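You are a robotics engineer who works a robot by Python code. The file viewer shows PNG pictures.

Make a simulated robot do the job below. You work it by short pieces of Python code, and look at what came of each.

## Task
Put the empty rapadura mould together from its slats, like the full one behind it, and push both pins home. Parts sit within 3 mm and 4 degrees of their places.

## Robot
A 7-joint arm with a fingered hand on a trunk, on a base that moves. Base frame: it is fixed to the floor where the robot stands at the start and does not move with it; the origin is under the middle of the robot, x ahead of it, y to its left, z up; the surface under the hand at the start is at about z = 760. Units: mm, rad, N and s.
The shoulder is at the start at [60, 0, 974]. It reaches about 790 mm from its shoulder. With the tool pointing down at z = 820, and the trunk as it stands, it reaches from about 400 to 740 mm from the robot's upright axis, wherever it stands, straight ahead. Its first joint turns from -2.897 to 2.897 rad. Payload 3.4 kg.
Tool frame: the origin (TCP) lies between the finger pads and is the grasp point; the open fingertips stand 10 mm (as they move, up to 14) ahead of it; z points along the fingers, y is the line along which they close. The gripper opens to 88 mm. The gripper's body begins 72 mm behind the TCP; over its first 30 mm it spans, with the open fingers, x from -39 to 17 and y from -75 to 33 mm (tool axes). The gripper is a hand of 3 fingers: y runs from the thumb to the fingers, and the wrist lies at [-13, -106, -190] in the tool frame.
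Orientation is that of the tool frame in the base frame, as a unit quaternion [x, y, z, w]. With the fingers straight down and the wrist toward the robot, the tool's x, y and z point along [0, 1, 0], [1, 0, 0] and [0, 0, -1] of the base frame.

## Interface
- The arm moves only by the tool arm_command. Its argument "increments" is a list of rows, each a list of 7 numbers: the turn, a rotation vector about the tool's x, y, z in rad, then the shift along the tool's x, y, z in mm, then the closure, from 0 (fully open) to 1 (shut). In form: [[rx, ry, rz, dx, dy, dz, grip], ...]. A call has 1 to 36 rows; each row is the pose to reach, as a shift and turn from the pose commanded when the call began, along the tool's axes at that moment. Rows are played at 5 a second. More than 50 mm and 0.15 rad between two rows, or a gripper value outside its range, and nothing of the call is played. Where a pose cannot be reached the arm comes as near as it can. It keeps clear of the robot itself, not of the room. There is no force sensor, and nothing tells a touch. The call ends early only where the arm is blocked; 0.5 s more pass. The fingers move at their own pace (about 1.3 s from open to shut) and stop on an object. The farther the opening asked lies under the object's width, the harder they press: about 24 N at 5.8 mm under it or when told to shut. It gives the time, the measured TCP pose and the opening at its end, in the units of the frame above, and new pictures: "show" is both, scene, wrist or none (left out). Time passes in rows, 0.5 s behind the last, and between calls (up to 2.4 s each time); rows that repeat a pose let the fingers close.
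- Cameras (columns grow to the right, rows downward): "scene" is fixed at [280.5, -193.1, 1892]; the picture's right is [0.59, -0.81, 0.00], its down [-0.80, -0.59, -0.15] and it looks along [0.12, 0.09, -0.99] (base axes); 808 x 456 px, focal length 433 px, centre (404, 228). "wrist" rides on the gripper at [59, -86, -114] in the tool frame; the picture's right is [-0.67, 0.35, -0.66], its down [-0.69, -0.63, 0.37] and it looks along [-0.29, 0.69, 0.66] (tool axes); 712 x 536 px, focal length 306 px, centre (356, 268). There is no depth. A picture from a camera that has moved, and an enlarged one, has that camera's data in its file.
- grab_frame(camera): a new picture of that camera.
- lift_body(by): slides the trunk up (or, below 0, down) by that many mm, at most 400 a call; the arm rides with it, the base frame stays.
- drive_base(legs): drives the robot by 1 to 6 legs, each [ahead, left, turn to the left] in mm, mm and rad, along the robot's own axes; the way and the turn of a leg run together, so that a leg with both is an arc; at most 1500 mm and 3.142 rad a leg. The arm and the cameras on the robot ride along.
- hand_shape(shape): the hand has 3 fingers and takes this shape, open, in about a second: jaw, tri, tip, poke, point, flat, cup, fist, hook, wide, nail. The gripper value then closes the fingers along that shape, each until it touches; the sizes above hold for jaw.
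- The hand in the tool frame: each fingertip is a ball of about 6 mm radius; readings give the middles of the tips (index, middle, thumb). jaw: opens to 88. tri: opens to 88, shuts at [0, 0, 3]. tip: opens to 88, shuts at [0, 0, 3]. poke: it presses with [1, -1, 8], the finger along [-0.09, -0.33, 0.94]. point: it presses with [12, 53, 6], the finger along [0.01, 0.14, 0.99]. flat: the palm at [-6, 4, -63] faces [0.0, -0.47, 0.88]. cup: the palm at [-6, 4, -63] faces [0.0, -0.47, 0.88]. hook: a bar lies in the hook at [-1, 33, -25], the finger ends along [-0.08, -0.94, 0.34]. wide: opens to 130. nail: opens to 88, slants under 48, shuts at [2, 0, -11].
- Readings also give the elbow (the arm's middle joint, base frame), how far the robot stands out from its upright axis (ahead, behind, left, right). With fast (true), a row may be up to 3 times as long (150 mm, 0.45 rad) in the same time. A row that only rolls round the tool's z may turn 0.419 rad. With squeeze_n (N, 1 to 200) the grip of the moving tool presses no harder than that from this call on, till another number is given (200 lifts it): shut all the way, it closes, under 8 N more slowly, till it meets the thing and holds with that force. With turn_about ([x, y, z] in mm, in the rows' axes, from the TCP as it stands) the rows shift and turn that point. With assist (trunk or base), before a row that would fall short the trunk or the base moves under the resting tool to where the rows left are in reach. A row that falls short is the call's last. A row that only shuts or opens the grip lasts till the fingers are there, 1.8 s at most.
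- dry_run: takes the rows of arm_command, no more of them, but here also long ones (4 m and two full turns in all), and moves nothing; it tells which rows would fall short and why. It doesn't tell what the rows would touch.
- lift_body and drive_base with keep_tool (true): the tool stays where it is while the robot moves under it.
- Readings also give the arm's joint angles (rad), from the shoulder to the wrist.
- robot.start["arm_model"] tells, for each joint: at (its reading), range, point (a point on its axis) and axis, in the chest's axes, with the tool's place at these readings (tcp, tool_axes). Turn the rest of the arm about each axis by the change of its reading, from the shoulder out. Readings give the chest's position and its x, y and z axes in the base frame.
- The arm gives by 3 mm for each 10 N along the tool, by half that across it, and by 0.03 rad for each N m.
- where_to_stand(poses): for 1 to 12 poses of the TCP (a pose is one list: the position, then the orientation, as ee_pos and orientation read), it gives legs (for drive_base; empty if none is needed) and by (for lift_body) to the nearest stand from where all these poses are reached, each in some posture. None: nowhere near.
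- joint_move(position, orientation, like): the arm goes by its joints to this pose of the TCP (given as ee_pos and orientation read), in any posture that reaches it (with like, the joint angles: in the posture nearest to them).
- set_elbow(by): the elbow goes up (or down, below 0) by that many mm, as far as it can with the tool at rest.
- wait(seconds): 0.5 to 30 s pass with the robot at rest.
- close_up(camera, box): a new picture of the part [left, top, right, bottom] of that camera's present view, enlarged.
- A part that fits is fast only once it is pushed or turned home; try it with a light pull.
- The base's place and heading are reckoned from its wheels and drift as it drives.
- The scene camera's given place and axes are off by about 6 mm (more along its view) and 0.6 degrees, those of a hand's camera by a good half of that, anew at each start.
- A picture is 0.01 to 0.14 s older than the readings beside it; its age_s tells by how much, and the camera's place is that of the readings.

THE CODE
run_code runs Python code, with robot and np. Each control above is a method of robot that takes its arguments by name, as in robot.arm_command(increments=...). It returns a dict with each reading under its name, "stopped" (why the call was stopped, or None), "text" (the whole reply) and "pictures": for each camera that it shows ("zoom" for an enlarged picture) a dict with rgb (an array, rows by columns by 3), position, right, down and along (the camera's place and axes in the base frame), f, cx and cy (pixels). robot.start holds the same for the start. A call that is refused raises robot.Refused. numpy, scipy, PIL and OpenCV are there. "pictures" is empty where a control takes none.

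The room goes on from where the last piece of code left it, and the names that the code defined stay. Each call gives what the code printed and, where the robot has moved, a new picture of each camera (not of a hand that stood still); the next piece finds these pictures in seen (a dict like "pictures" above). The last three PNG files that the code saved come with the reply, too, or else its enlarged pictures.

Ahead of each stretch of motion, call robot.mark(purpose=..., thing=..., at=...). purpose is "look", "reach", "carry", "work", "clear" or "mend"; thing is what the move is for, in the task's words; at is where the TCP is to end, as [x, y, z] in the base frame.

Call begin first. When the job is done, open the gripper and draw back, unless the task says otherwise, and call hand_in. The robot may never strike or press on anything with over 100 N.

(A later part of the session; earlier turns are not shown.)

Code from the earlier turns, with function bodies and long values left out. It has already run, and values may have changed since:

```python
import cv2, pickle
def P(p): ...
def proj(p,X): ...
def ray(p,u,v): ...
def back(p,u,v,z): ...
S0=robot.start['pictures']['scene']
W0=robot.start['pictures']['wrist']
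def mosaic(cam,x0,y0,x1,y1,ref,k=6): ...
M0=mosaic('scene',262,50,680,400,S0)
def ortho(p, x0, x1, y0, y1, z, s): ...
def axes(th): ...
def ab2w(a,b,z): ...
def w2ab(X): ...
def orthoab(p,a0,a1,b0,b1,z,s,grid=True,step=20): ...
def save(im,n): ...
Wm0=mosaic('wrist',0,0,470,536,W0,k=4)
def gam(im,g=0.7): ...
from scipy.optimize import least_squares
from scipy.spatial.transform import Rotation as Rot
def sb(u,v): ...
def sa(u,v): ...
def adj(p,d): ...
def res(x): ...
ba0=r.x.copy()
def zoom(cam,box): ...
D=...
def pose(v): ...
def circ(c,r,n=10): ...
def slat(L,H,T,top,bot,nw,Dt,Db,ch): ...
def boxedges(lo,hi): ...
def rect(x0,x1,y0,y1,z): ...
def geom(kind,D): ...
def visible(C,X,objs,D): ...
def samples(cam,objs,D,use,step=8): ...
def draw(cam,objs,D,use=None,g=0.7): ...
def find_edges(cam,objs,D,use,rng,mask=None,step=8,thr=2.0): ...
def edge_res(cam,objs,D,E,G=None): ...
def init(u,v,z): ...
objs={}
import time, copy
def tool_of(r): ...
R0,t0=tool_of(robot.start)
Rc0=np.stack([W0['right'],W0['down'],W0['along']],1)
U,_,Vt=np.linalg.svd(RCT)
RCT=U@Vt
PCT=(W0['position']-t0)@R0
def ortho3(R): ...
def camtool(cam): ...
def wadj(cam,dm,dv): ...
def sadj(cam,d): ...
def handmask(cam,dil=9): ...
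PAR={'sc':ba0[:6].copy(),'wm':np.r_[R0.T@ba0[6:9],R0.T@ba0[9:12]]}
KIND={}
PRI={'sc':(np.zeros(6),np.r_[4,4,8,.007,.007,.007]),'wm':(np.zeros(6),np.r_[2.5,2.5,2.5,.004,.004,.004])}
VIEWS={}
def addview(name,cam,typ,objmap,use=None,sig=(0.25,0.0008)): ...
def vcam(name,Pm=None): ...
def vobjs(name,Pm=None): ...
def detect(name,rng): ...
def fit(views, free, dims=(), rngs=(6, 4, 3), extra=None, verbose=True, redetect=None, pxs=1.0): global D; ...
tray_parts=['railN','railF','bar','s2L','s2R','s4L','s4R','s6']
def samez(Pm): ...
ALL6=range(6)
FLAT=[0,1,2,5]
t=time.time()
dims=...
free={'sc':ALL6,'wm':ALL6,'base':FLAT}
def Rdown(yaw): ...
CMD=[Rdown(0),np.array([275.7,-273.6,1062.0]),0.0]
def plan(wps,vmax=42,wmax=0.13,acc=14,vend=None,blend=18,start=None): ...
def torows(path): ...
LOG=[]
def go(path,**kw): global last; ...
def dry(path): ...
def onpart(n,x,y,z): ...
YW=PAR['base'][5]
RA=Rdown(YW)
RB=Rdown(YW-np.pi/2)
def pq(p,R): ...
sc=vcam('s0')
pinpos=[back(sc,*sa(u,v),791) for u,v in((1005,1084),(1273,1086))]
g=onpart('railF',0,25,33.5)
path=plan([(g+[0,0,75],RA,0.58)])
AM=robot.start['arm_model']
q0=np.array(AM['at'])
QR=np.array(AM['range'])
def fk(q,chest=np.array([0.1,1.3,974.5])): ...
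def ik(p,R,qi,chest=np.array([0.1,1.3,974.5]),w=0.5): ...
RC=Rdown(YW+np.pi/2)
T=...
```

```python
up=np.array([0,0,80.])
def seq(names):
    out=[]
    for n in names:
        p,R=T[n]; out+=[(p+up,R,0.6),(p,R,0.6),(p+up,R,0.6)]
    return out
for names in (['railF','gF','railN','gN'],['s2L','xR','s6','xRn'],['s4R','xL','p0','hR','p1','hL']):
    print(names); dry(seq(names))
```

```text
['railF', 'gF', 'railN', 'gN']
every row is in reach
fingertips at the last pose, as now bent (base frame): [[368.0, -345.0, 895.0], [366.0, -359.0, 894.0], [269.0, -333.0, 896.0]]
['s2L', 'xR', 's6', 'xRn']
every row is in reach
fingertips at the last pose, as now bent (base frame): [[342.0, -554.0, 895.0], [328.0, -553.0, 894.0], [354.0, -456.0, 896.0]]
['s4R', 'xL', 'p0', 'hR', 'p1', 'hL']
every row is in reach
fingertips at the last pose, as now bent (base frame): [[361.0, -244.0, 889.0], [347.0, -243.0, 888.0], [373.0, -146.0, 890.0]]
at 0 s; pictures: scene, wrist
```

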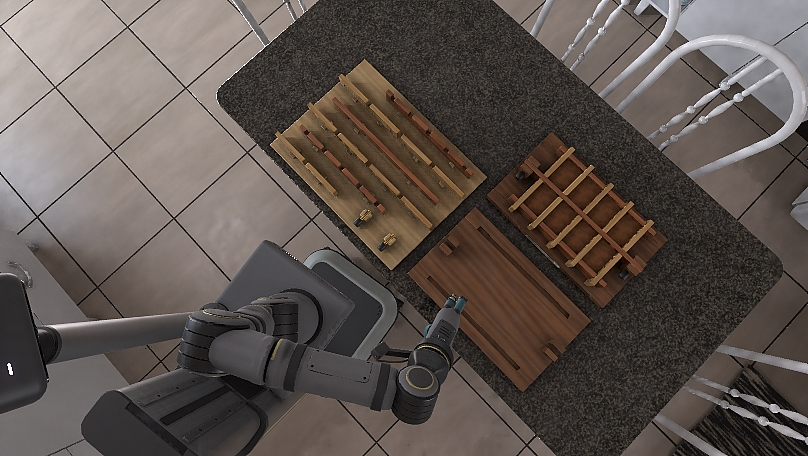

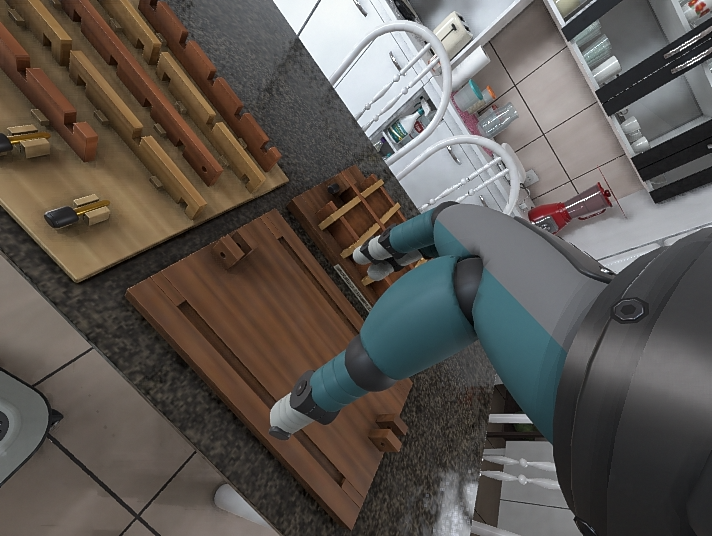

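```python
g=onpart('railF',0,25,33.5)
robot.mark(purpose='reach',thing='far long slat',at=[float(x) for x in g])
r=go(plan([(g+[0,0,100],RA,0.58),(g+[0,0,45],RA,0.58)],blend=40))
Rm,tm=tool_of(r)
w=robot.grab_frame(camera='wrist')['pictures']['wrist']
print((np.array(w['position'])-tm)@Rm, camtool(w)[1]-tm, Rot.from_matrix(camtool(w)[0]@Rm.T).as_rotvec())
```

```text
rows 16 stopped None t 4.3 pos [648.8  30.4 857.4] meas-cmd [-0.08 -0.52  1.65] rot(mrad) [1.5 1.3 3.2] w 36.9
 tips [[5.4, 24.4, 2.5], [-8.8, 23.9, 2.8], [-0.4, -24.5, 2.4]] q [0.038, 0.689, 0.162, 1.347, -0.485, 0.522, 0.576] chest [-0.2, 0.6, 973.1] base [-3.5, 1.1, 0.001]
[  58.5827  -85.3806 -112.8941] [ 1.1471  1.1365 -1.5537] [ 0.0017  0.0022 -0.001 ]
at 4 s; pictures: scene, wrist
```

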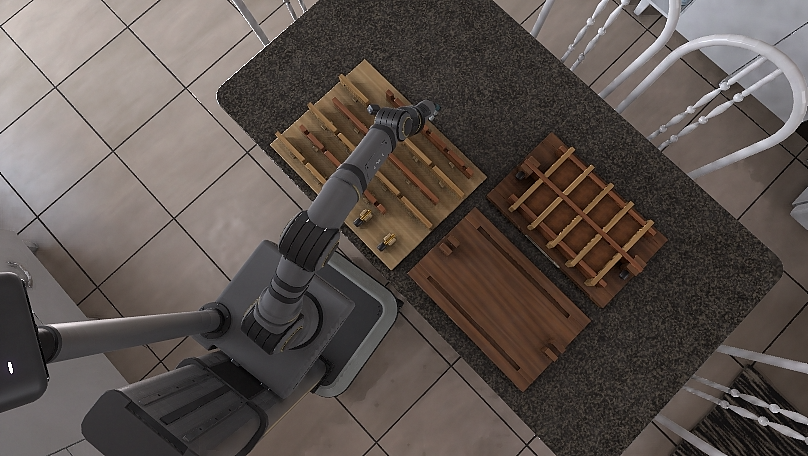

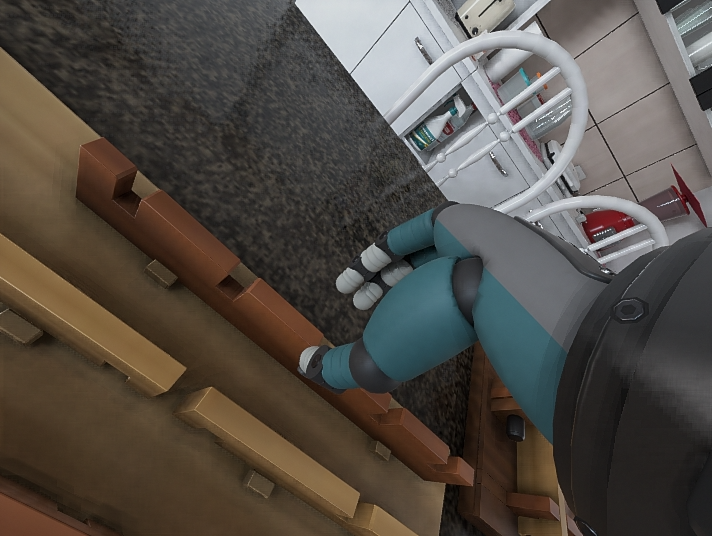

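```python
def wmos(k=3,x1=560):
    w=robot.grab_frame(camera='wrist')['pictures']['wrist']
    return mosaic('wrist',0,0,x1,536,w,k=k)
t=time.time()
PRI['v_w0']=(np.zeros(6),np.r_[[0.7]*3,[0.002]*3])
addview('w1',wmos(),'w',list(objs),use=['railF','s2L','s2R','bar'],sig=(0.7,0.002)); print(time.time()-t)
M1=mosaic('scene',400,200,600,400,S0); addview('s1',M1,'s',['base'])
fit(['w1'],{'v_w1':ALL6},rngs=(20,10,5))
free={'sc':ALL6,'wm':ALL6,'base':FLAT,'v_w0':ALL6,'v_w1':ALL6}; free.update({n:FLAT for n in tray_parts})
fit(['s0','w0','w1','s1'],free,dims,extra=samez,rngs=(4,3))
print({k:round(float(v),2) for k,v in D.items()})
for n in free: print(n,PAR[n].round(4), np.degrees(PAR[n][5]).round(2), fit.sd[n].round(4))
c=vcam('w1'); im=draw(c,vobjs('w1'),D)
def truetool(name):
    Rt,tt=camtool(VIEWS[name]['cam']); dv=PAR['v_'+name]; return Rot.from_rotvec(dv[3:]).as_matrix()@Rt,tt+dv[:3]
Rt,tt=truetool('w1'); print(tt,tt-CMD[1],Rot.from_matrix(Rt@CMD[0].T).as_rotvec())
for f_ in last['fingertips']:
    X=Rt@np.array(f_)+tt; u=proj(c,X); rr=6*c['f']/((X-c['position'])@c['along']); cv2.circle(im,tuple(u.astype(int)),int(rr),(255,0,0),1)
save(im,'a.png')
```

```text
11.357128858566284
n 136 rms 1.16 med 1.0
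n 2933 rms 0.43 med 0.2
{'Lb': 401.97, 'Wb': 245.0, 'ga': 90.23, 'gw': 12.91, 'gl': 314.66, 'gd': 8.0, 'cb': 176.5, 'cl': 31.38, 'ct': 13.43, 'cg': 13.38, 'chh': 39.11, 'hz': 20.11, 'hr': 4.48, 'T': 11.65, 'rL': 313.5, 'rH': 44.14, 'p': 65.69, 'nw': 12.96, 'rD': 19.03, 'cL': 221.29, 'cH': 38.39, 'cDb': 19.63, 'cDt': 19.8, 'bL': 388.2, 'bH': 38.27, 'bD': 19.64, 'bhz': 19.61, 'ch': 1.2, 'tL': 466.0, 'tW': 353.0}
sc [ 2.5831 -0.9293  0.728   0.01    0.0082 -0.0076] -0.44 [2.1821 2.1843 2.7686 0.0007 0.0007 0.0019]
wm [-0.8478  0.5087  0.1765  0.0071 -0.0025 -0.0019] -0.11 [2.1055 2.0984 2.3866 0.0015 0.0015 0.0021]
base [ 404.0383 -380.8502  790.5311    0.        0.       -0.1718] -9.84 [2.059  2.078  2.4999 0.0019]
v_w0 [ 0.5133  0.4682  1.7715  0.0013 -0.0071  0.0006] 0.03 [0.6462 0.6484 0.5368 0.0015 0.0014 0.0014]
v_w1 [-0.5894 -0.4398 -1.7764 -0.0004  0.0091 -0.0001] -0.0 [0.6492 0.6535 0.5402 0.0015 0.0015 0.0014]
railN [436.2708 131.0933 779.488    0.       0.      -0.1721] -9.86 [2.2354 2.2248 2.5017 0.0019]
railF [645.4386   5.2018 779.4855   0.       0.      -0.1721] -9.86 [2.1552 2.1385 2.5018 0.0019]
bar [541.5836  72.8648 779.4878   0.       0.      -0.172 ] -9.85 [2.1873 2.173  2.5017 0.0019]
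s2L [617.7637 179.1413 779.4866   0.       0.      -0.1722] -9.87 [2.269  2.2434 2.5018 0.002 ]
s2R [577.4701 -52.7743 779.4885   0.       0.      -0.1717] -9.84 [2.1161 2.1078 2.5018 0.0019]
s4L [505.7331 198.6224 779.4857   0.       0.      -0.1721] -9.86 [2.282  2.2613 2.5018 0.002 ]
s4R [465.4497 -33.1929 779.4834   0.       0.      -0.1725] -9.88 [2.1284 2.1265 2.5017 0.0019]
s6 [393.6382 218.2432 779.4866   0.       0.      -0.1714] -9.82 [2.3122 2.3064 2.5018 0.002 ]
[649.3577  31.0967 854.0698] [ 0.4733  0.1787 -1.6785] [0.0029 0.0126 0.0022]
at 4 s; pictures: a.png
```

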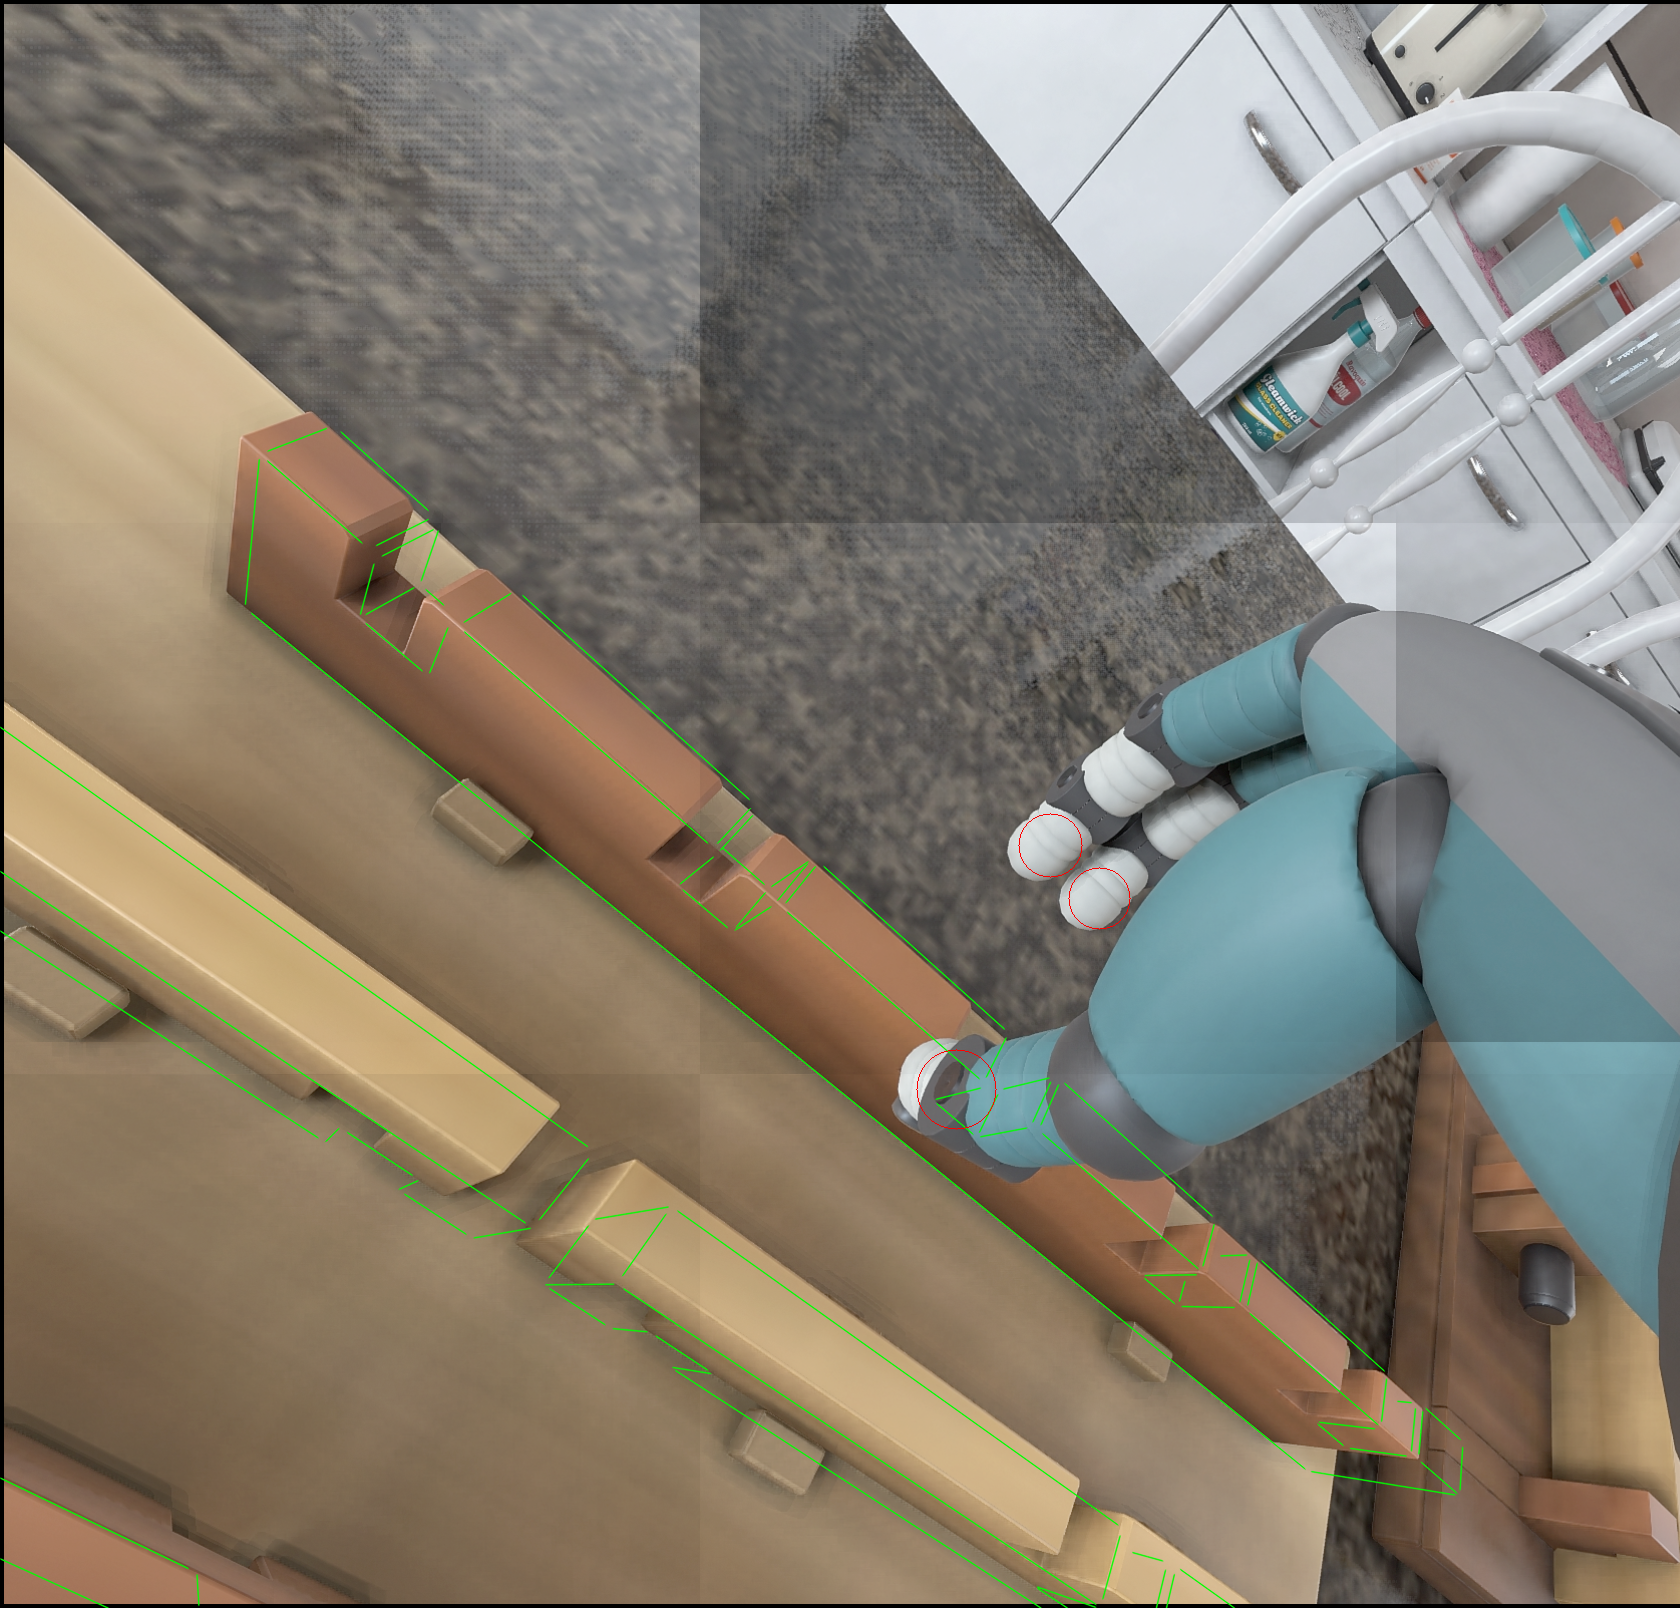

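```python
def seed(view,pts,key=None):
    key=key or 'v_'+view
    def f(x):
        Pm=dict(PAR); Pm[key]=x; c=vcam(view,Pm)
        return np.concatenate([proj(c,pose(Pm[n])[0]@np.array(p,float)+pose(Pm[n])[1])-np.array(u) for n,p,u in pts])
    r=least_squares(f,PAR[key],x_scale='jac'); PAR[key]=r.x; print(r.x,r.fun.round(1))
T_,rL,rH,cL,cH=D['T'],D['rL'],D['rH'],D['cL'],D['cH']
seed('w1',[('railF',(-T_/2,rL/2,rH),(241,437)),('railF',(T_/2,rL/2,rH),(312,411)),('railF',(-T_/2,rL/2,0),(227,592)),('railF',(-T_/2,-rL/2,rH),(1418,1458)),('railF',(T_/2,-rL/2,rH),(1422,1408)),
 ('railF',(-T_/2,D['p']+6.5,rH-19),(649,859)),('s2L',(T_/2,-cL/2,cH),(559,1104)),('s2L',(-T_/2,-cL/2,cH),(503,1173)),('s2R',(T_/2,cL/2,cH),(636,1160))])
fit(['s0','w0','w1','s1'],free,dims,extra=samez,rngs=(6,4,3))
print({k:round(float(v),2) for k,v in D.items()})
for n in free: print(n,PAR[n].round(4), np.degrees(PAR[n][5]).round(2), fit.sd[n].round(4))
def showw(name,tips=None,fn='a.png',use=None):
    c=vcam(name); im=draw(c,vobjs(name),D,use); Rt,tt=truetool(name)
    for f_ in tips or []:
        X=Rt@np.array(f_)+tt; u=proj(c,X); rr=6*c['f']/((X-c['position'])@c['along']); cv2.circle(im,tuple(u.astype(int)),int(rr),(255,0,0),1)
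    save(im,fn); return im
Rt,tt=truetool('w1'); print(tt,tt-CMD[1],Rot.from_matrix(Rt@CMD[0].T).as_rotvec())
showw('w1',last['fingertips']);
```

```text
[-6.4494 -6.6951  5.6881 -0.0008 -0.0053  0.0006] [-0.3  0.6  0.7  0.8 -0.1 -1.3  0.1  0.7  0.1 -0.7 -1.6 -0.6  2.5  0.1 -2.1  1.5  0.6 -1.5]
n 3130 rms 0.42 med 0.19
{'Lb': 409.88, 'Wb': 249.81, 'ga': 92.0, 'gw': 13.17, 'gl': 320.85, 'gd': 8.0, 'cb': 179.97, 'cl': 32.0, 'ct': 13.69, 'cg': 13.64, 'chh': 39.91, 'hz': 20.52, 'hr': 4.58, 'T': 11.86, 'rL': 319.43, 'rH': 45.24, 'p': 67.01, 'nw': 13.21, 'rD': 19.28, 'cL': 225.63, 'cH': 39.22, 'cDb': 20.06, 'cDt': 20.05, 'bL': 395.85, 'bH': 39.07, 'bD': 20.01, 'bhz': 19.99, 'ch': 1.2, 'tL': 466.0, 'tW': 353.0}
sc [ 3.8334 -0.0315 12.649   0.0102  0.0086 -0.006 ] -0.35 [2.1803 2.1776 2.7497 0.0007 0.0007 0.0018]
wm [-0.2785 -0.8449  1.2197 -0.0002 -0.0016 -0.0038] -0.22 [2.1038 2.1043 2.3902 0.0014 0.0014 0.0021]
base [ 407.4829 -383.2299  780.668     0.        0.       -0.1702] -9.75 [2.0611 2.0743 2.5164 0.0019]
v_w0 [0.0426 0.2685 0.0309 0.0005 0.0004 0.0003] 0.02 [0.6453 0.6474 0.5316 0.0014 0.0014 0.0014]
v_w1 [-0.1564 -0.2677 -0.127  -0.001  -0.0004  0.0007] 0.04 [0.6483 0.6524 0.5349 0.0014 0.0014 0.0014]
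railN [439.5089 138.8096 769.2795   0.       0.      -0.1705] -9.77 [2.2422 2.2204 2.5191 0.0019]
railF [652.9116  10.7546 769.2789   0.       0.      -0.1703] -9.76 [2.1545 2.1345 2.5191 0.0019]
bar [547.0692  79.749  769.2799   0.       0.      -0.1704] -9.76 [2.1911 2.1692 2.519  0.0019]
s2L [624.573  188.2491 769.2777   0.       0.      -0.1704] -9.76 [2.2745 2.2378 2.5191 0.0019]
s2R [583.8395 -48.435  769.2806   0.       0.      -0.1705] -9.77 [2.1175 2.1042 2.5191 0.0019]
s4L [510.2628 207.8557 769.2779   0.       0.      -0.1705] -9.77 [2.2894 2.2583 2.5191 0.002 ]
s4R [469.5752 -28.609  769.2759   0.       0.      -0.1707] -9.78 [2.1321 2.1224 2.519  0.0019]
s6 [395.9239 227.684  769.2787   0.       0.      -0.1698] -9.73 [2.3221 2.3037 2.5191 0.002 ]
[649.7907  31.2688 855.7192] [ 0.9063  0.3508 -0.0291] [0.0023 0.0031 0.0029]
at 4 s; pictures: a.png
```

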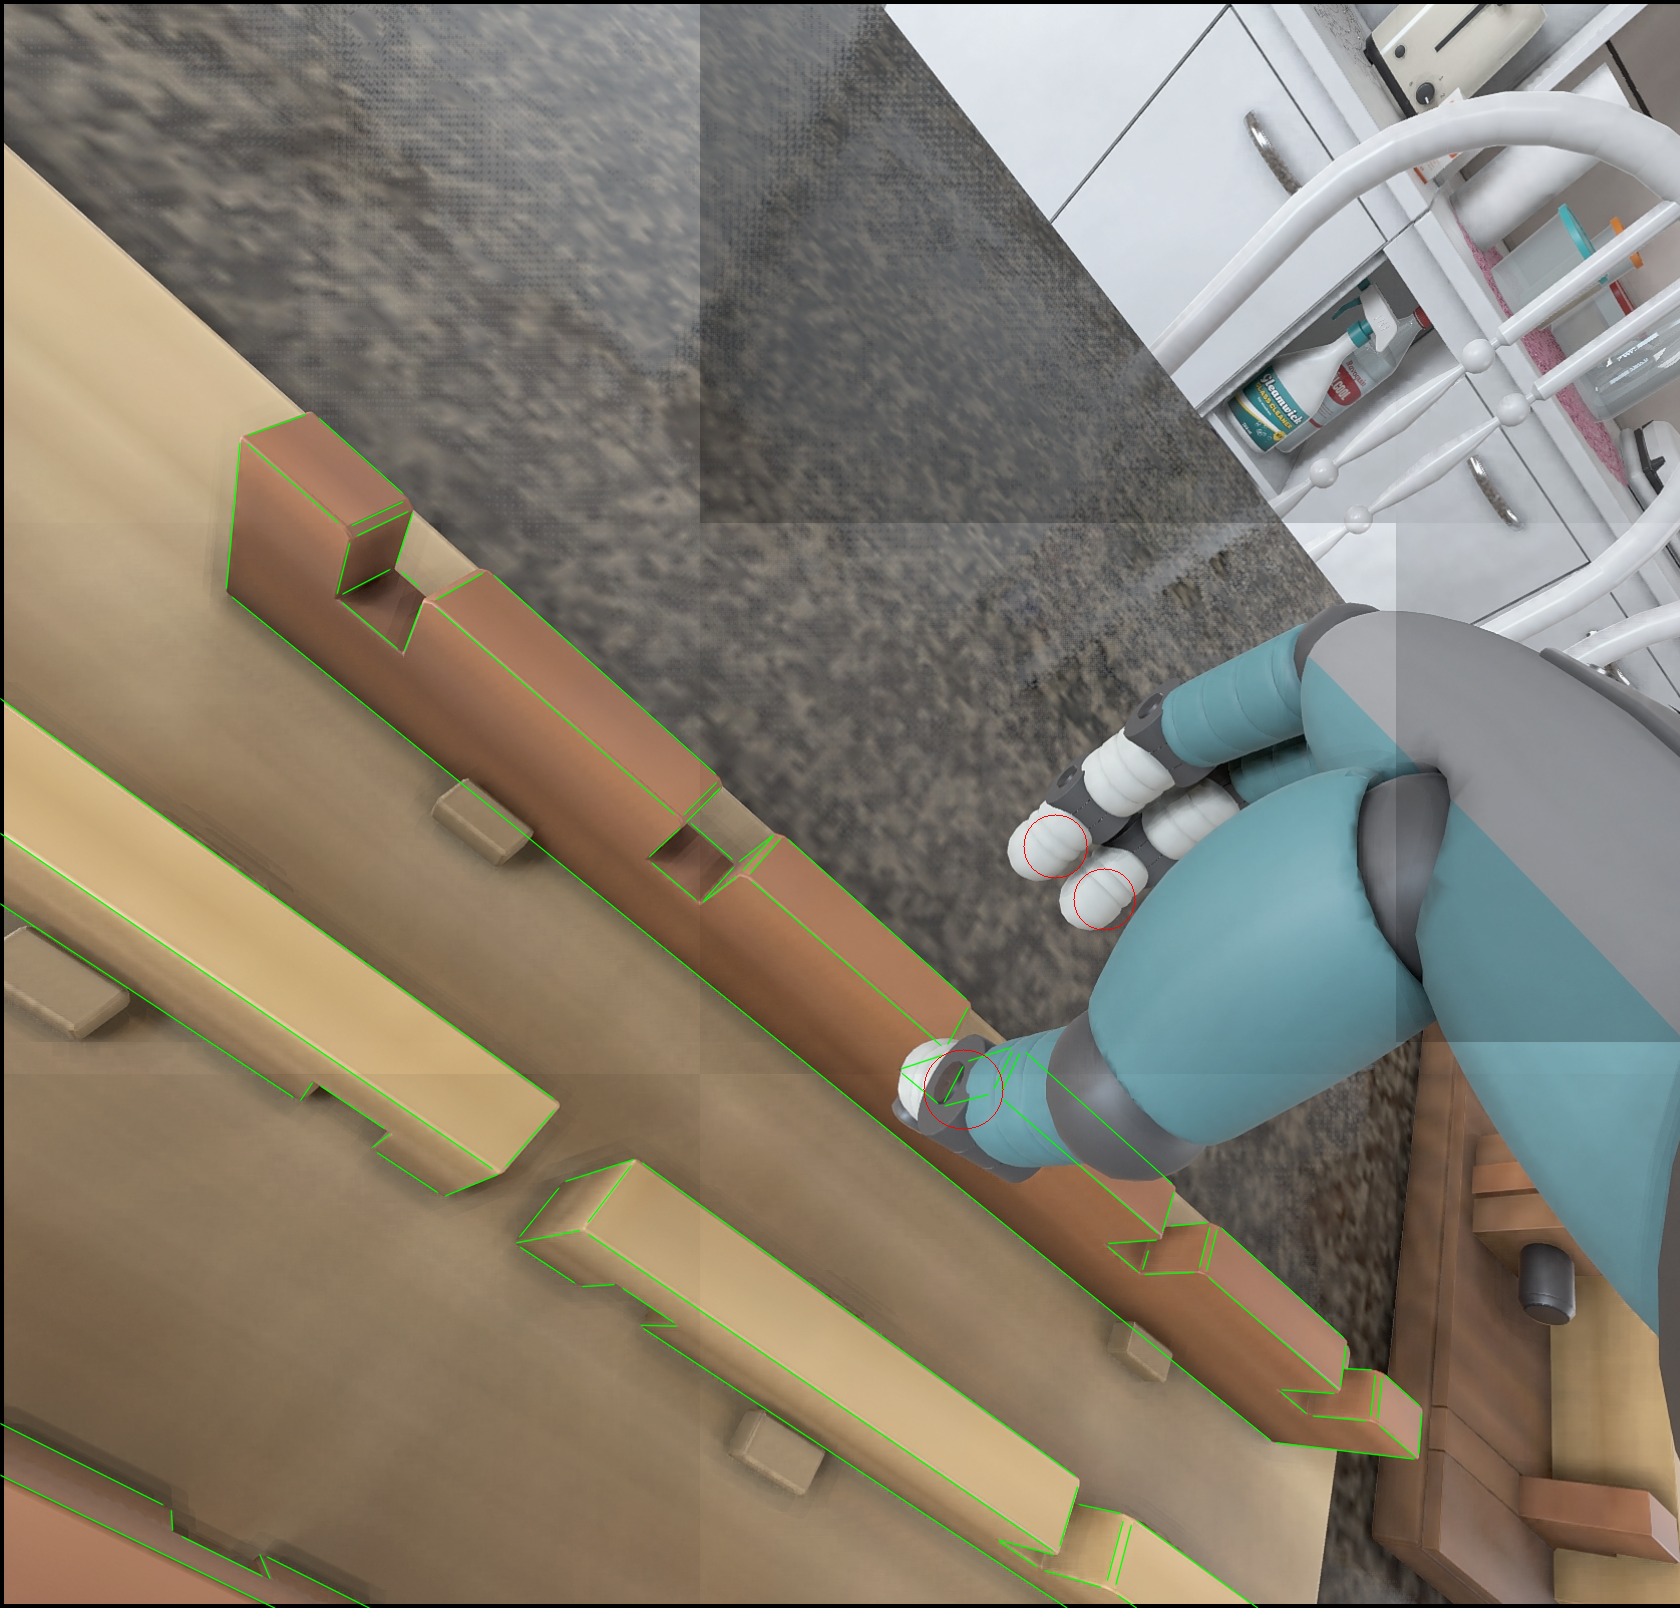

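```python
TIPOBS=[(np.array(last['fingertips'][0]),(1044,845)),(np.array(last['fingertips'][1]),(1093,898)),(np.array(last['fingertips'][2]),(945,1084))]
def tipres(Pm):
    c=dict(VIEWS['w1']['cam']); Rc=Rot.from_rotvec(Pm['wm'][3:]).as_matrix()@RCT; c['position']=PCT+Pm['wm'][:3]; c['right'],c['down'],c['along']=Rc.T
    return np.concatenate([(proj(c,p)-np.array(u))/7 for p,u in TIPOBS])
ex=lambda Pm: np.r_[samez(Pm),tipres(Pm)]
D.update(Lb=410.,Wb=250.,ga=92.,cb=180.,p=67.)
dims2=[d for d in dims if d not in('Lb','Wb','ga','cb','p')]
PRI['wm']=(np.r_[np.array([59,-86,-114.])-PCT,0,0,0],PRI['wm'][1])
fit(['s0','w0','w1','s1'],free,dims2,extra=ex,rngs=(3,))
print({k:round(float(v),2) for k,v in D.items()})
for n in ['sc','wm','base','v_w0','v_w1','railF']: print(n,PAR[n].round(4), np.degrees(PAR[n][5]).round(2), fit.sd[n].round(4))
print(tipres(PAR)*7)
YW=PAR['base'][5]; RA=Rdown(YW); RB=Rdown(YW-np.pi/2)
def relmove(view,pd,Rd):
    """commanded pose that brings the true tool to (pd,Rd), given the error seen in this view"""
    Rt,tt=truetool(view); return CMD[1]+(pd-tt), Rd@Rt.T@CMD[0]
gd=onpart('railF',0,26,D['rH']-12)
p,R=relmove('w1',gd,Rdown(PAR['railF'][5])); print(gd,p)
robot.mark(purpose='reach',thing='far long slat',at=[float(x) for x in p])
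path=plan([(p+[0,0,25],R,0.58),(p,R,0.62)],vmax=25,acc=10)
r=go(path+[(p,R,1.0)])
```

```text
n 3130 rms 0.42 med 0.2
{'Lb': 410.0, 'Wb': 250.0, 'ga': 92.0, 'gw': 13.17, 'gl': 320.94, 'gd': 8.0, 'cb': 180.0, 'cl': 32.0, 'ct': 13.69, 'cg': 13.65, 'chh': 39.92, 'hz': 20.54, 'hr': 4.58, 'T': 11.86, 'rL': 319.44, 'rH': 45.24, 'p': 67.0, 'nw': 13.21, 'rD': 19.28, 'cL': 225.64, 'cH': 39.22, 'cDb': 20.06, 'cDt': 20.19, 'bL': 395.86, 'bH': 39.06, 'bD': 20.0, 'bhz': 19.99, 'ch': 1.2, 'tL': 466.0, 'tW': 353.0}
sc [ 3.8612 -1.2003 14.2555  0.0098  0.0085 -0.0059] -0.34 [1.4009 1.255  1.692  0.0005 0.0006 0.0018]
wm [-1.8304 -0.5718 -0.2718 -0.0002 -0.0017 -0.0039] -0.22 [0.9698 1.2523 1.6051 0.0014 0.0014 0.0021]
base [ 407.7164 -384.8549  782.0768    0.        0.       -0.17  ] -9.74 [1.3123 1.1087 1.6736 0.0018]
v_w0 [-0.1004  0.2387  0.0359  0.0005  0.0004  0.0004] 0.02 [0.5728 0.5952 0.5023 0.0014 0.0014 0.0014]
v_w1 [-0.0141 -0.202  -0.1442 -0.0008 -0.0004  0.0008] 0.04 [0.5703 0.6037 0.5025 0.0014 0.0014 0.0014]
railF [653.087    9.2418 770.7451   0.       0.      -0.1701] -9.75 [1.2982 1.1624 1.6726 0.0018]
[-0.2543 -0.3075 -0.3087 -0.1137  4.8324  2.898 ]
[657.4885  34.8665 803.9854] [656.4399  34.45   804.0316]
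rows 6 stopped None t 7.5 pos [657.8  33.9 805.6] meas-cmd [ 1.36 -0.55  1.57] rot(mrad) [-3.7 -2.1  4.6] w 8.2
 tips [[5.2, 9.3, 2.5], [-9.2, 9.2, 2.9], [-0.1, -10.2, 2.1]] q [-0.023, 0.803, 0.089, 1.33, -0.527, 0.424, 0.651] chest [-0.2, 0.6, 973.1] base [-3.5, 1.1, 0.001]
at 7 s; pictures: scene, wrist
```

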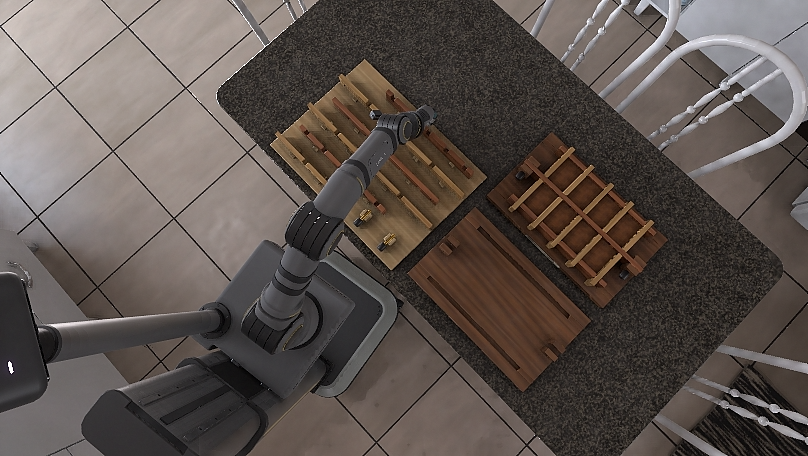

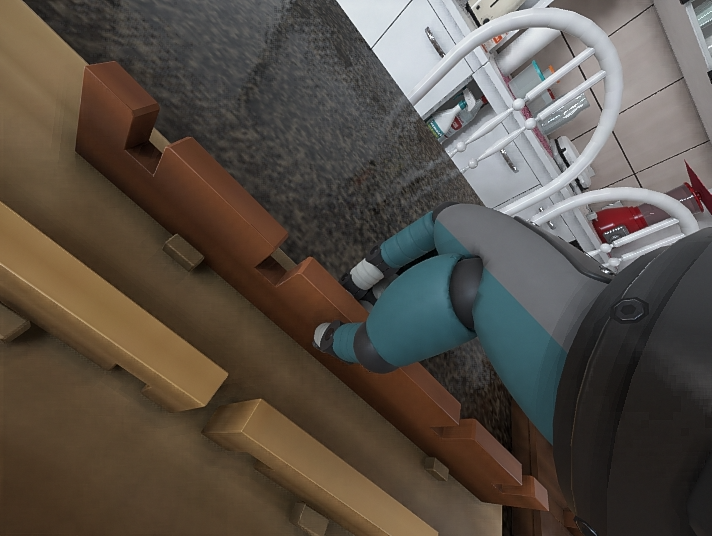

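```python
def newobj(key,kind,v,sig=(5,0.05)):
    PAR[key]=np.array(v,float); KIND[key]=kind; PRI[key]=(PAR[key].copy(),np.r_[[sig[0]]*3,[sig[1]]*3])
def unpose(R,t):
    yw=np.arctan2(R[1,0]-R[0,1],R[0,0]+R[1,1]); rv=Rot.from_matrix(Rot.from_euler('z',-yw).as_matrix()@R).as_rotvec()
    return np.r_[t,rv[0],rv[1],yw+rv[2]]
def inhand(view,key):
    Rt,tt=truetool(view); R,t=pose(PAR[key]); return Rt.T@R,Rt.T@(t-tt)
RPT=np.array([[0,1,0],[1,0,0],[0,0,-1.]])
def rep_inhand(H): print(' in hand: t',H[1].round(2),'rot(mrad, tool axes)',(Rot.from_matrix(H[0]@RPT.T).as_rotvec()*1000).round(1))
def rep_view(v):
    Rt,tt=truetool(v); print(' view',v,'dv',PAR['v_'+v].round(4),'true-cmd',(tt-CMD[1]).round(2),(Rot.from_matrix(Rt@CMD[0].T).as_rotvec()*1000).round(1))
SIG=(0.6,0.002)
newobj('railF_g','rail',PAR['railF'])
addview('w2',wmos(),'w',['railF_g','s2L','s2R'],sig=SIG)
fit(['w2'],{'v_w2':ALL6,'railF_g':ALL6},rngs=(16,8,4))
print(PAR['railF_g']-PAR['railF']); rep_view('w2'); H=inhand('w2','railF_g'); rep_inhand(H)
showw('w2',last['fingertips']);
```

```text
n 213 rms 0.58 med 0.32
[-0.1034  0.2668  0.9714 -0.0029  0.0108 -0.0004]
 view w2 dv [ 0.2489  0.4453 -0.1187 -0.0017 -0.0026  0.0002] true-cmd [1.69 1.33 0.94] [-6.3  2.6  3.6]
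 in hand: t [-26.48  -0.7   33.48] rot(mrad, tool axes) [12.8  5.7  0.9]
at 7 s; pictures: a.png
```

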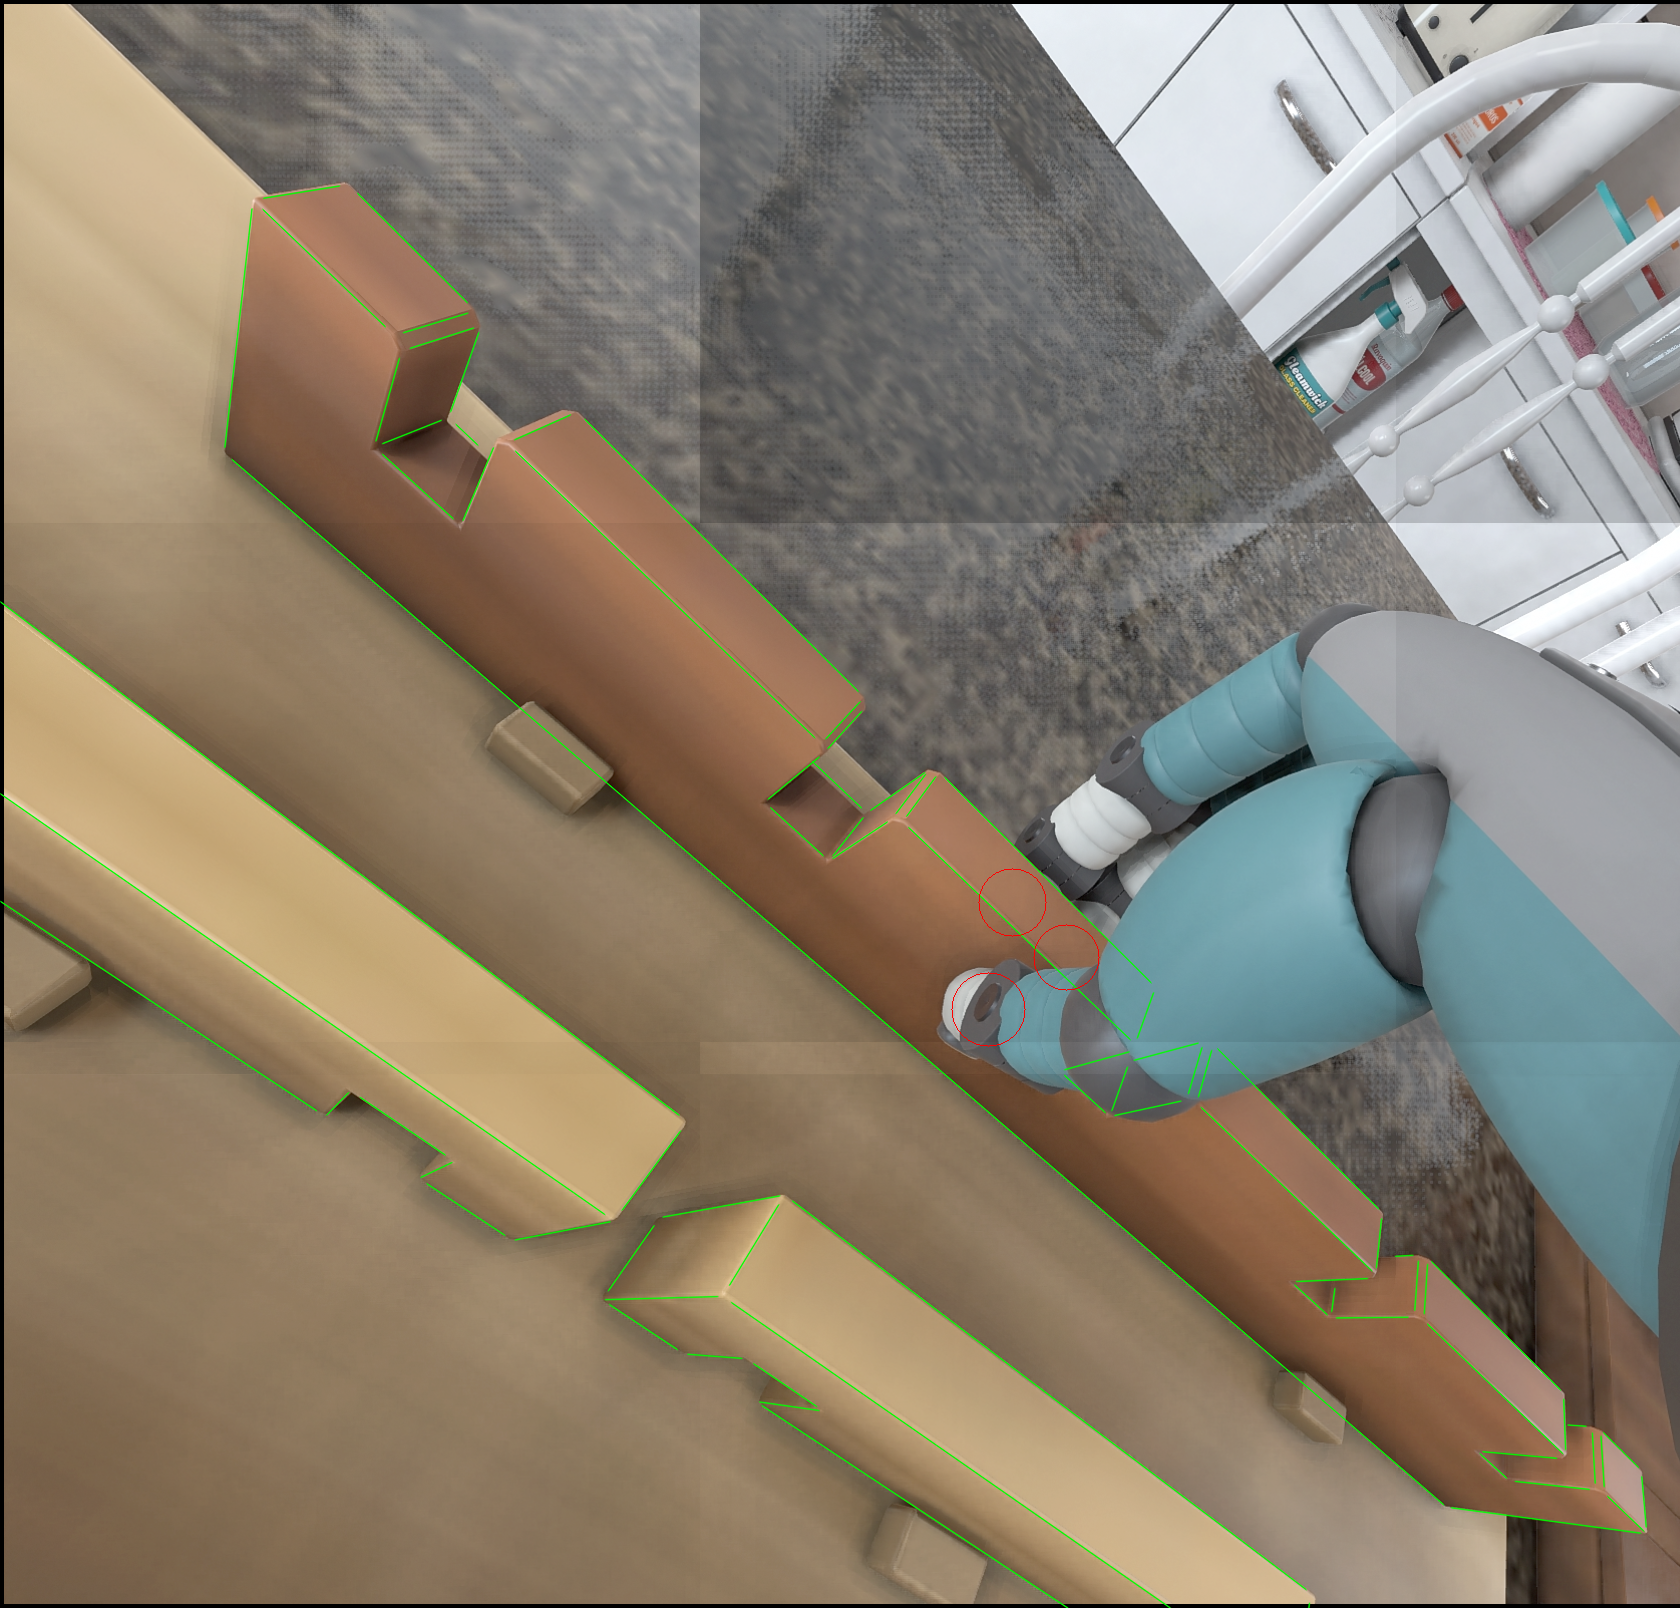

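```python
def target(kind,k=0,dz=0.,base='base'):
    Rb,tb=pose(PAR[base])
    if kind=='rail': R=Rb; t=tb+Rb@np.array([k*D['ga'],0,-6.0])
    elif kind=='cross': R=Rb@Rot.from_euler('z',-np.pi/2).as_matrix(); t=tb+Rb@np.array([0,k*D['p'],0])
    else: R=Rb; t=tb.copy()
    return R,t+np.array([0,0,dz])
def tool_for(Rp,tp,H): Rt=Rp@H[0].T; return tp-Rt@H[1],Rt
BIAS=[np.array([1.0,0.6,0.3]),np.array([0.0,0.003,0.003])]
def cmd_for(pd,Rd): return pd-BIAS[0],Rot.from_rotvec(-BIAS[1]).as_matrix()@Rd
Zu=np.array([0,0,1.])
ph,Rh=cmd_for(*tool_for(*target('rail',1,6+8),H))
p0=CMD[1].copy(); zc=p0[2]+72
robot.mark(purpose='carry',thing='far long slat',at=[float(x) for x in ph-14*Zu])
path=plan([(p0+15*Zu,CMD[0],1,15),(np.r_[p0[:2],zc],CMD[0],1),(np.r_[ph[:2],zc],Rh,1),(ph,Rh,1,20)],blend=[0,24,24],acc=10)
r=go(path)
```

```text
rows 18 stopped None t 12.5 pos [ 501.7 -374.9  824.7] meas-cmd [-0.45 -0.12  1.59] rot(mrad) [-4.7  1.5  3.6] w 0.1
 tips [[6.2, 0.1, 3.4], [-9.5, 0.0, 2.7], [-1.5, 5.2, 0.8]] q [1.248, 0.897, 0.667, 1.29, -0.141, 0.552, -0.663] chest [0.6, -0.0, 975.0] base [-3.5, 1.1, 0.001]
at 13 s; pictures: scene, wrist
```

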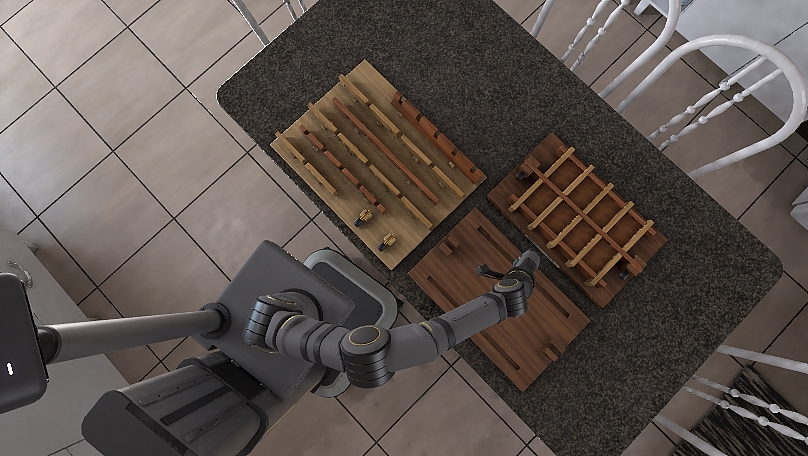

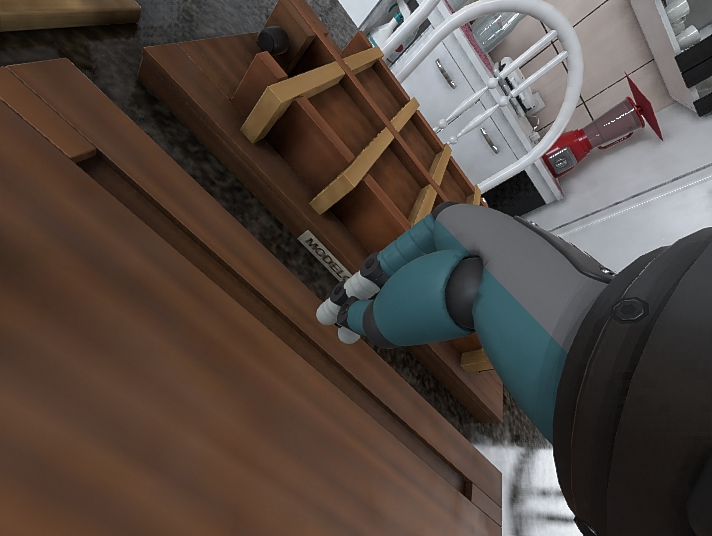

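```python
M2=mosaic('scene',262,50,520,290,S0)
c=sadj(M2,PAR['sc'])
TH=YW; A,B=axes(TH)
save(orthoab(c,560,720,-100,320,783,3.6),'a.png')
save(gam(M2['rgb'][100:950,600:1450]),'b.png')
print(last['text'])
```

```text
clock: 12.5
ee_pos: [501.7, -374.9, 824.7]
orientation: [0.764, 0.645, 0.001, 0.009]
grip_width: 0.1
shape: jaw
fingertips: [[6.2, 0.1, 3.4], [-9.5, 0.0, 2.7], [-1.5, 5.2, 0.8]]
joint angles: [1.248, 0.897, 0.667, 1.29, -0.141, 0.552, -0.663]
elbow: [152.2, -204.8, 1118.4]
joints allow a turn about the tool's z of: [1.92, -0.698]
trunk travel left (down, up): [-447.0, 143.0]
robot x, y, heading: [-3.5, 1.1, 0.001]
stands out: [537.0, 245.0, 237.0, 427.0]
chest position: [0.6, -0.0, 975.0]
chest axes: [[1.0, 0.0, 0.0003], [0.0, 1.0, 0.0003], [-0.0003, -0.0003, 1.0]]
at 16 s; pictures: a.png, b.png
```

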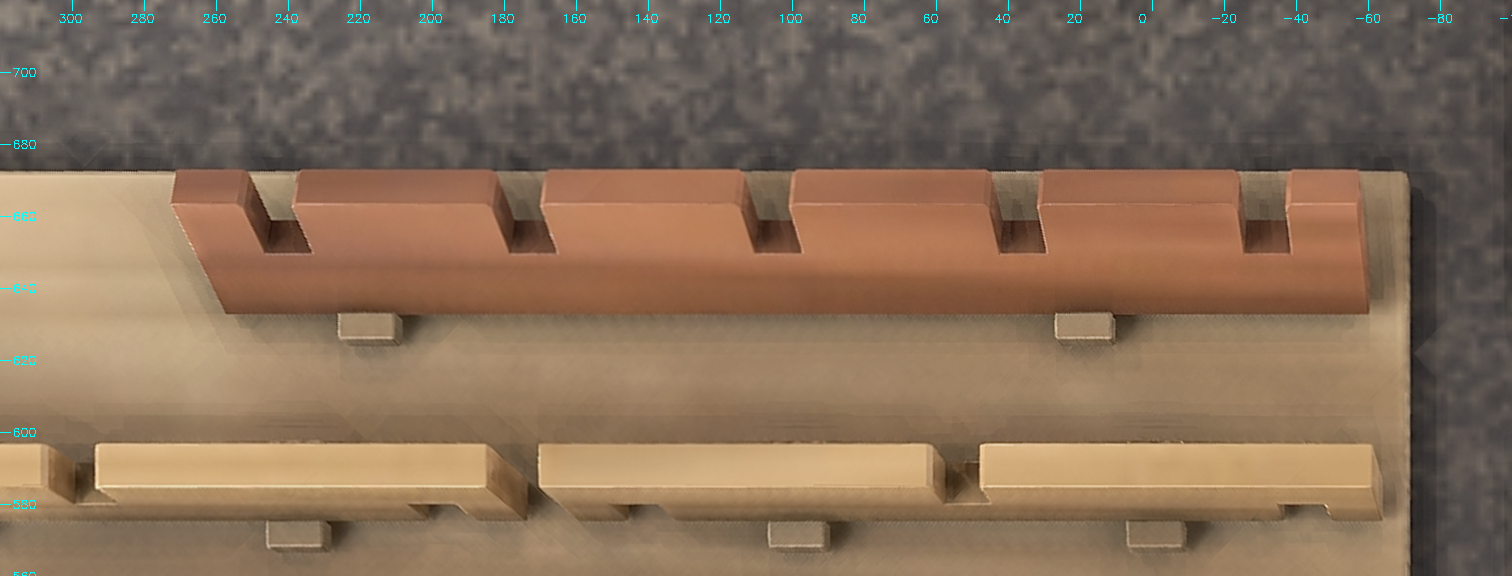

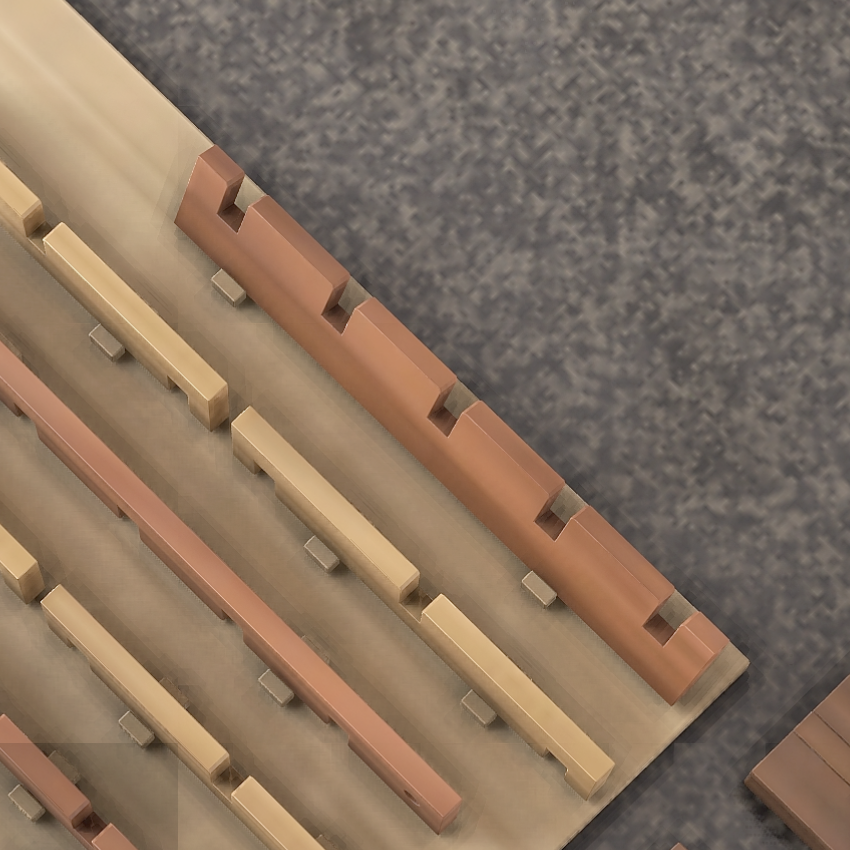

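```python
others=[n for n in tray_parts if n!='railF']
newobj('railF2','rail',PAR['railF']+np.r_[-16*B[:2]+1*A[:2],2.5,0,0.4,0],sig=(10,0.3))
addview('s2',M2,'s',['railF2']+others,use=['railF2'])
def sa2(u,v): return proj(c,ab2w(720-v/3.6,320-u/3.6,783))
T_,rL,rH=D['T'],D['rL'],D['rH']
seed('s2',[('railF2',(-T_/2,rL/2,rH),sa2(171,203)),('railF2',(T_/2,rL/2,rH),sa2(176,170)),('railF2',(-T_/2,rL/2,0),sa2(225,313)),('railF2',(-T_/2,-rL/2,rH),sa2(1362,204)),('railF2',(T_/2,-rL/2,rH),sa2(1358,170)),('railF2',(-T_/2,-rL/2,0),sa2(1368,313))],key='railF2')
def onfloor(Pm):
    R,t=pose(Pm['railF2']); return np.array([((R@np.array([T_/2,y,0])+t)[2]-PAR['railF'][2])/0.2 for y in(-150,150)])
fit(['s2'],{'railF2':ALL6},rngs=(6,3),extra=onfloor)
print(PAR['railF2'],fit.sd, w2ab(PAR['railF2'][:3]),w2ab(PAR['railF'][:3]))
addview('w3',wmos(),'w',['base'],sig=SIG)
fit(['w3'],{'v_w3':ALL6},rngs=(16,8,4)); rep_view('w3')
showw('w3',last['fingertips']);
save(draw(vcam('s2'),vobjs('s2'),D)[100:950,600:1450],'b.png')
```

```text
[649.1806  -9.2855 770.6171   0.0204   0.3963  -0.1601] [-0.4  0.5  0.9 -0.1 -0.5 -0.4 -1.3 -0.9  1.2  0.7  0.2  0.1]
n 168 rms 0.47 med 0.29
[648.0538  -9.643  773.1084  -0.0001   0.4106  -0.1701] {'railF2': array([0.1007, 0.0758, 0.139 , 0.0009, 0.0032, 0.0007])} [640.3439 100.1318 773.1084] [642.1097 119.5959 770.7451]
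n 123 rms 0.39 med 0.28
 view w3 dv [ 0.8333  0.1505 -0.3264  0.0014 -0.0001  0.0008] true-cmd [ 0.52 -0.27  1.  ] [-2.3  7.   5.2]
at 17 s; pictures: a.png, b.png
```

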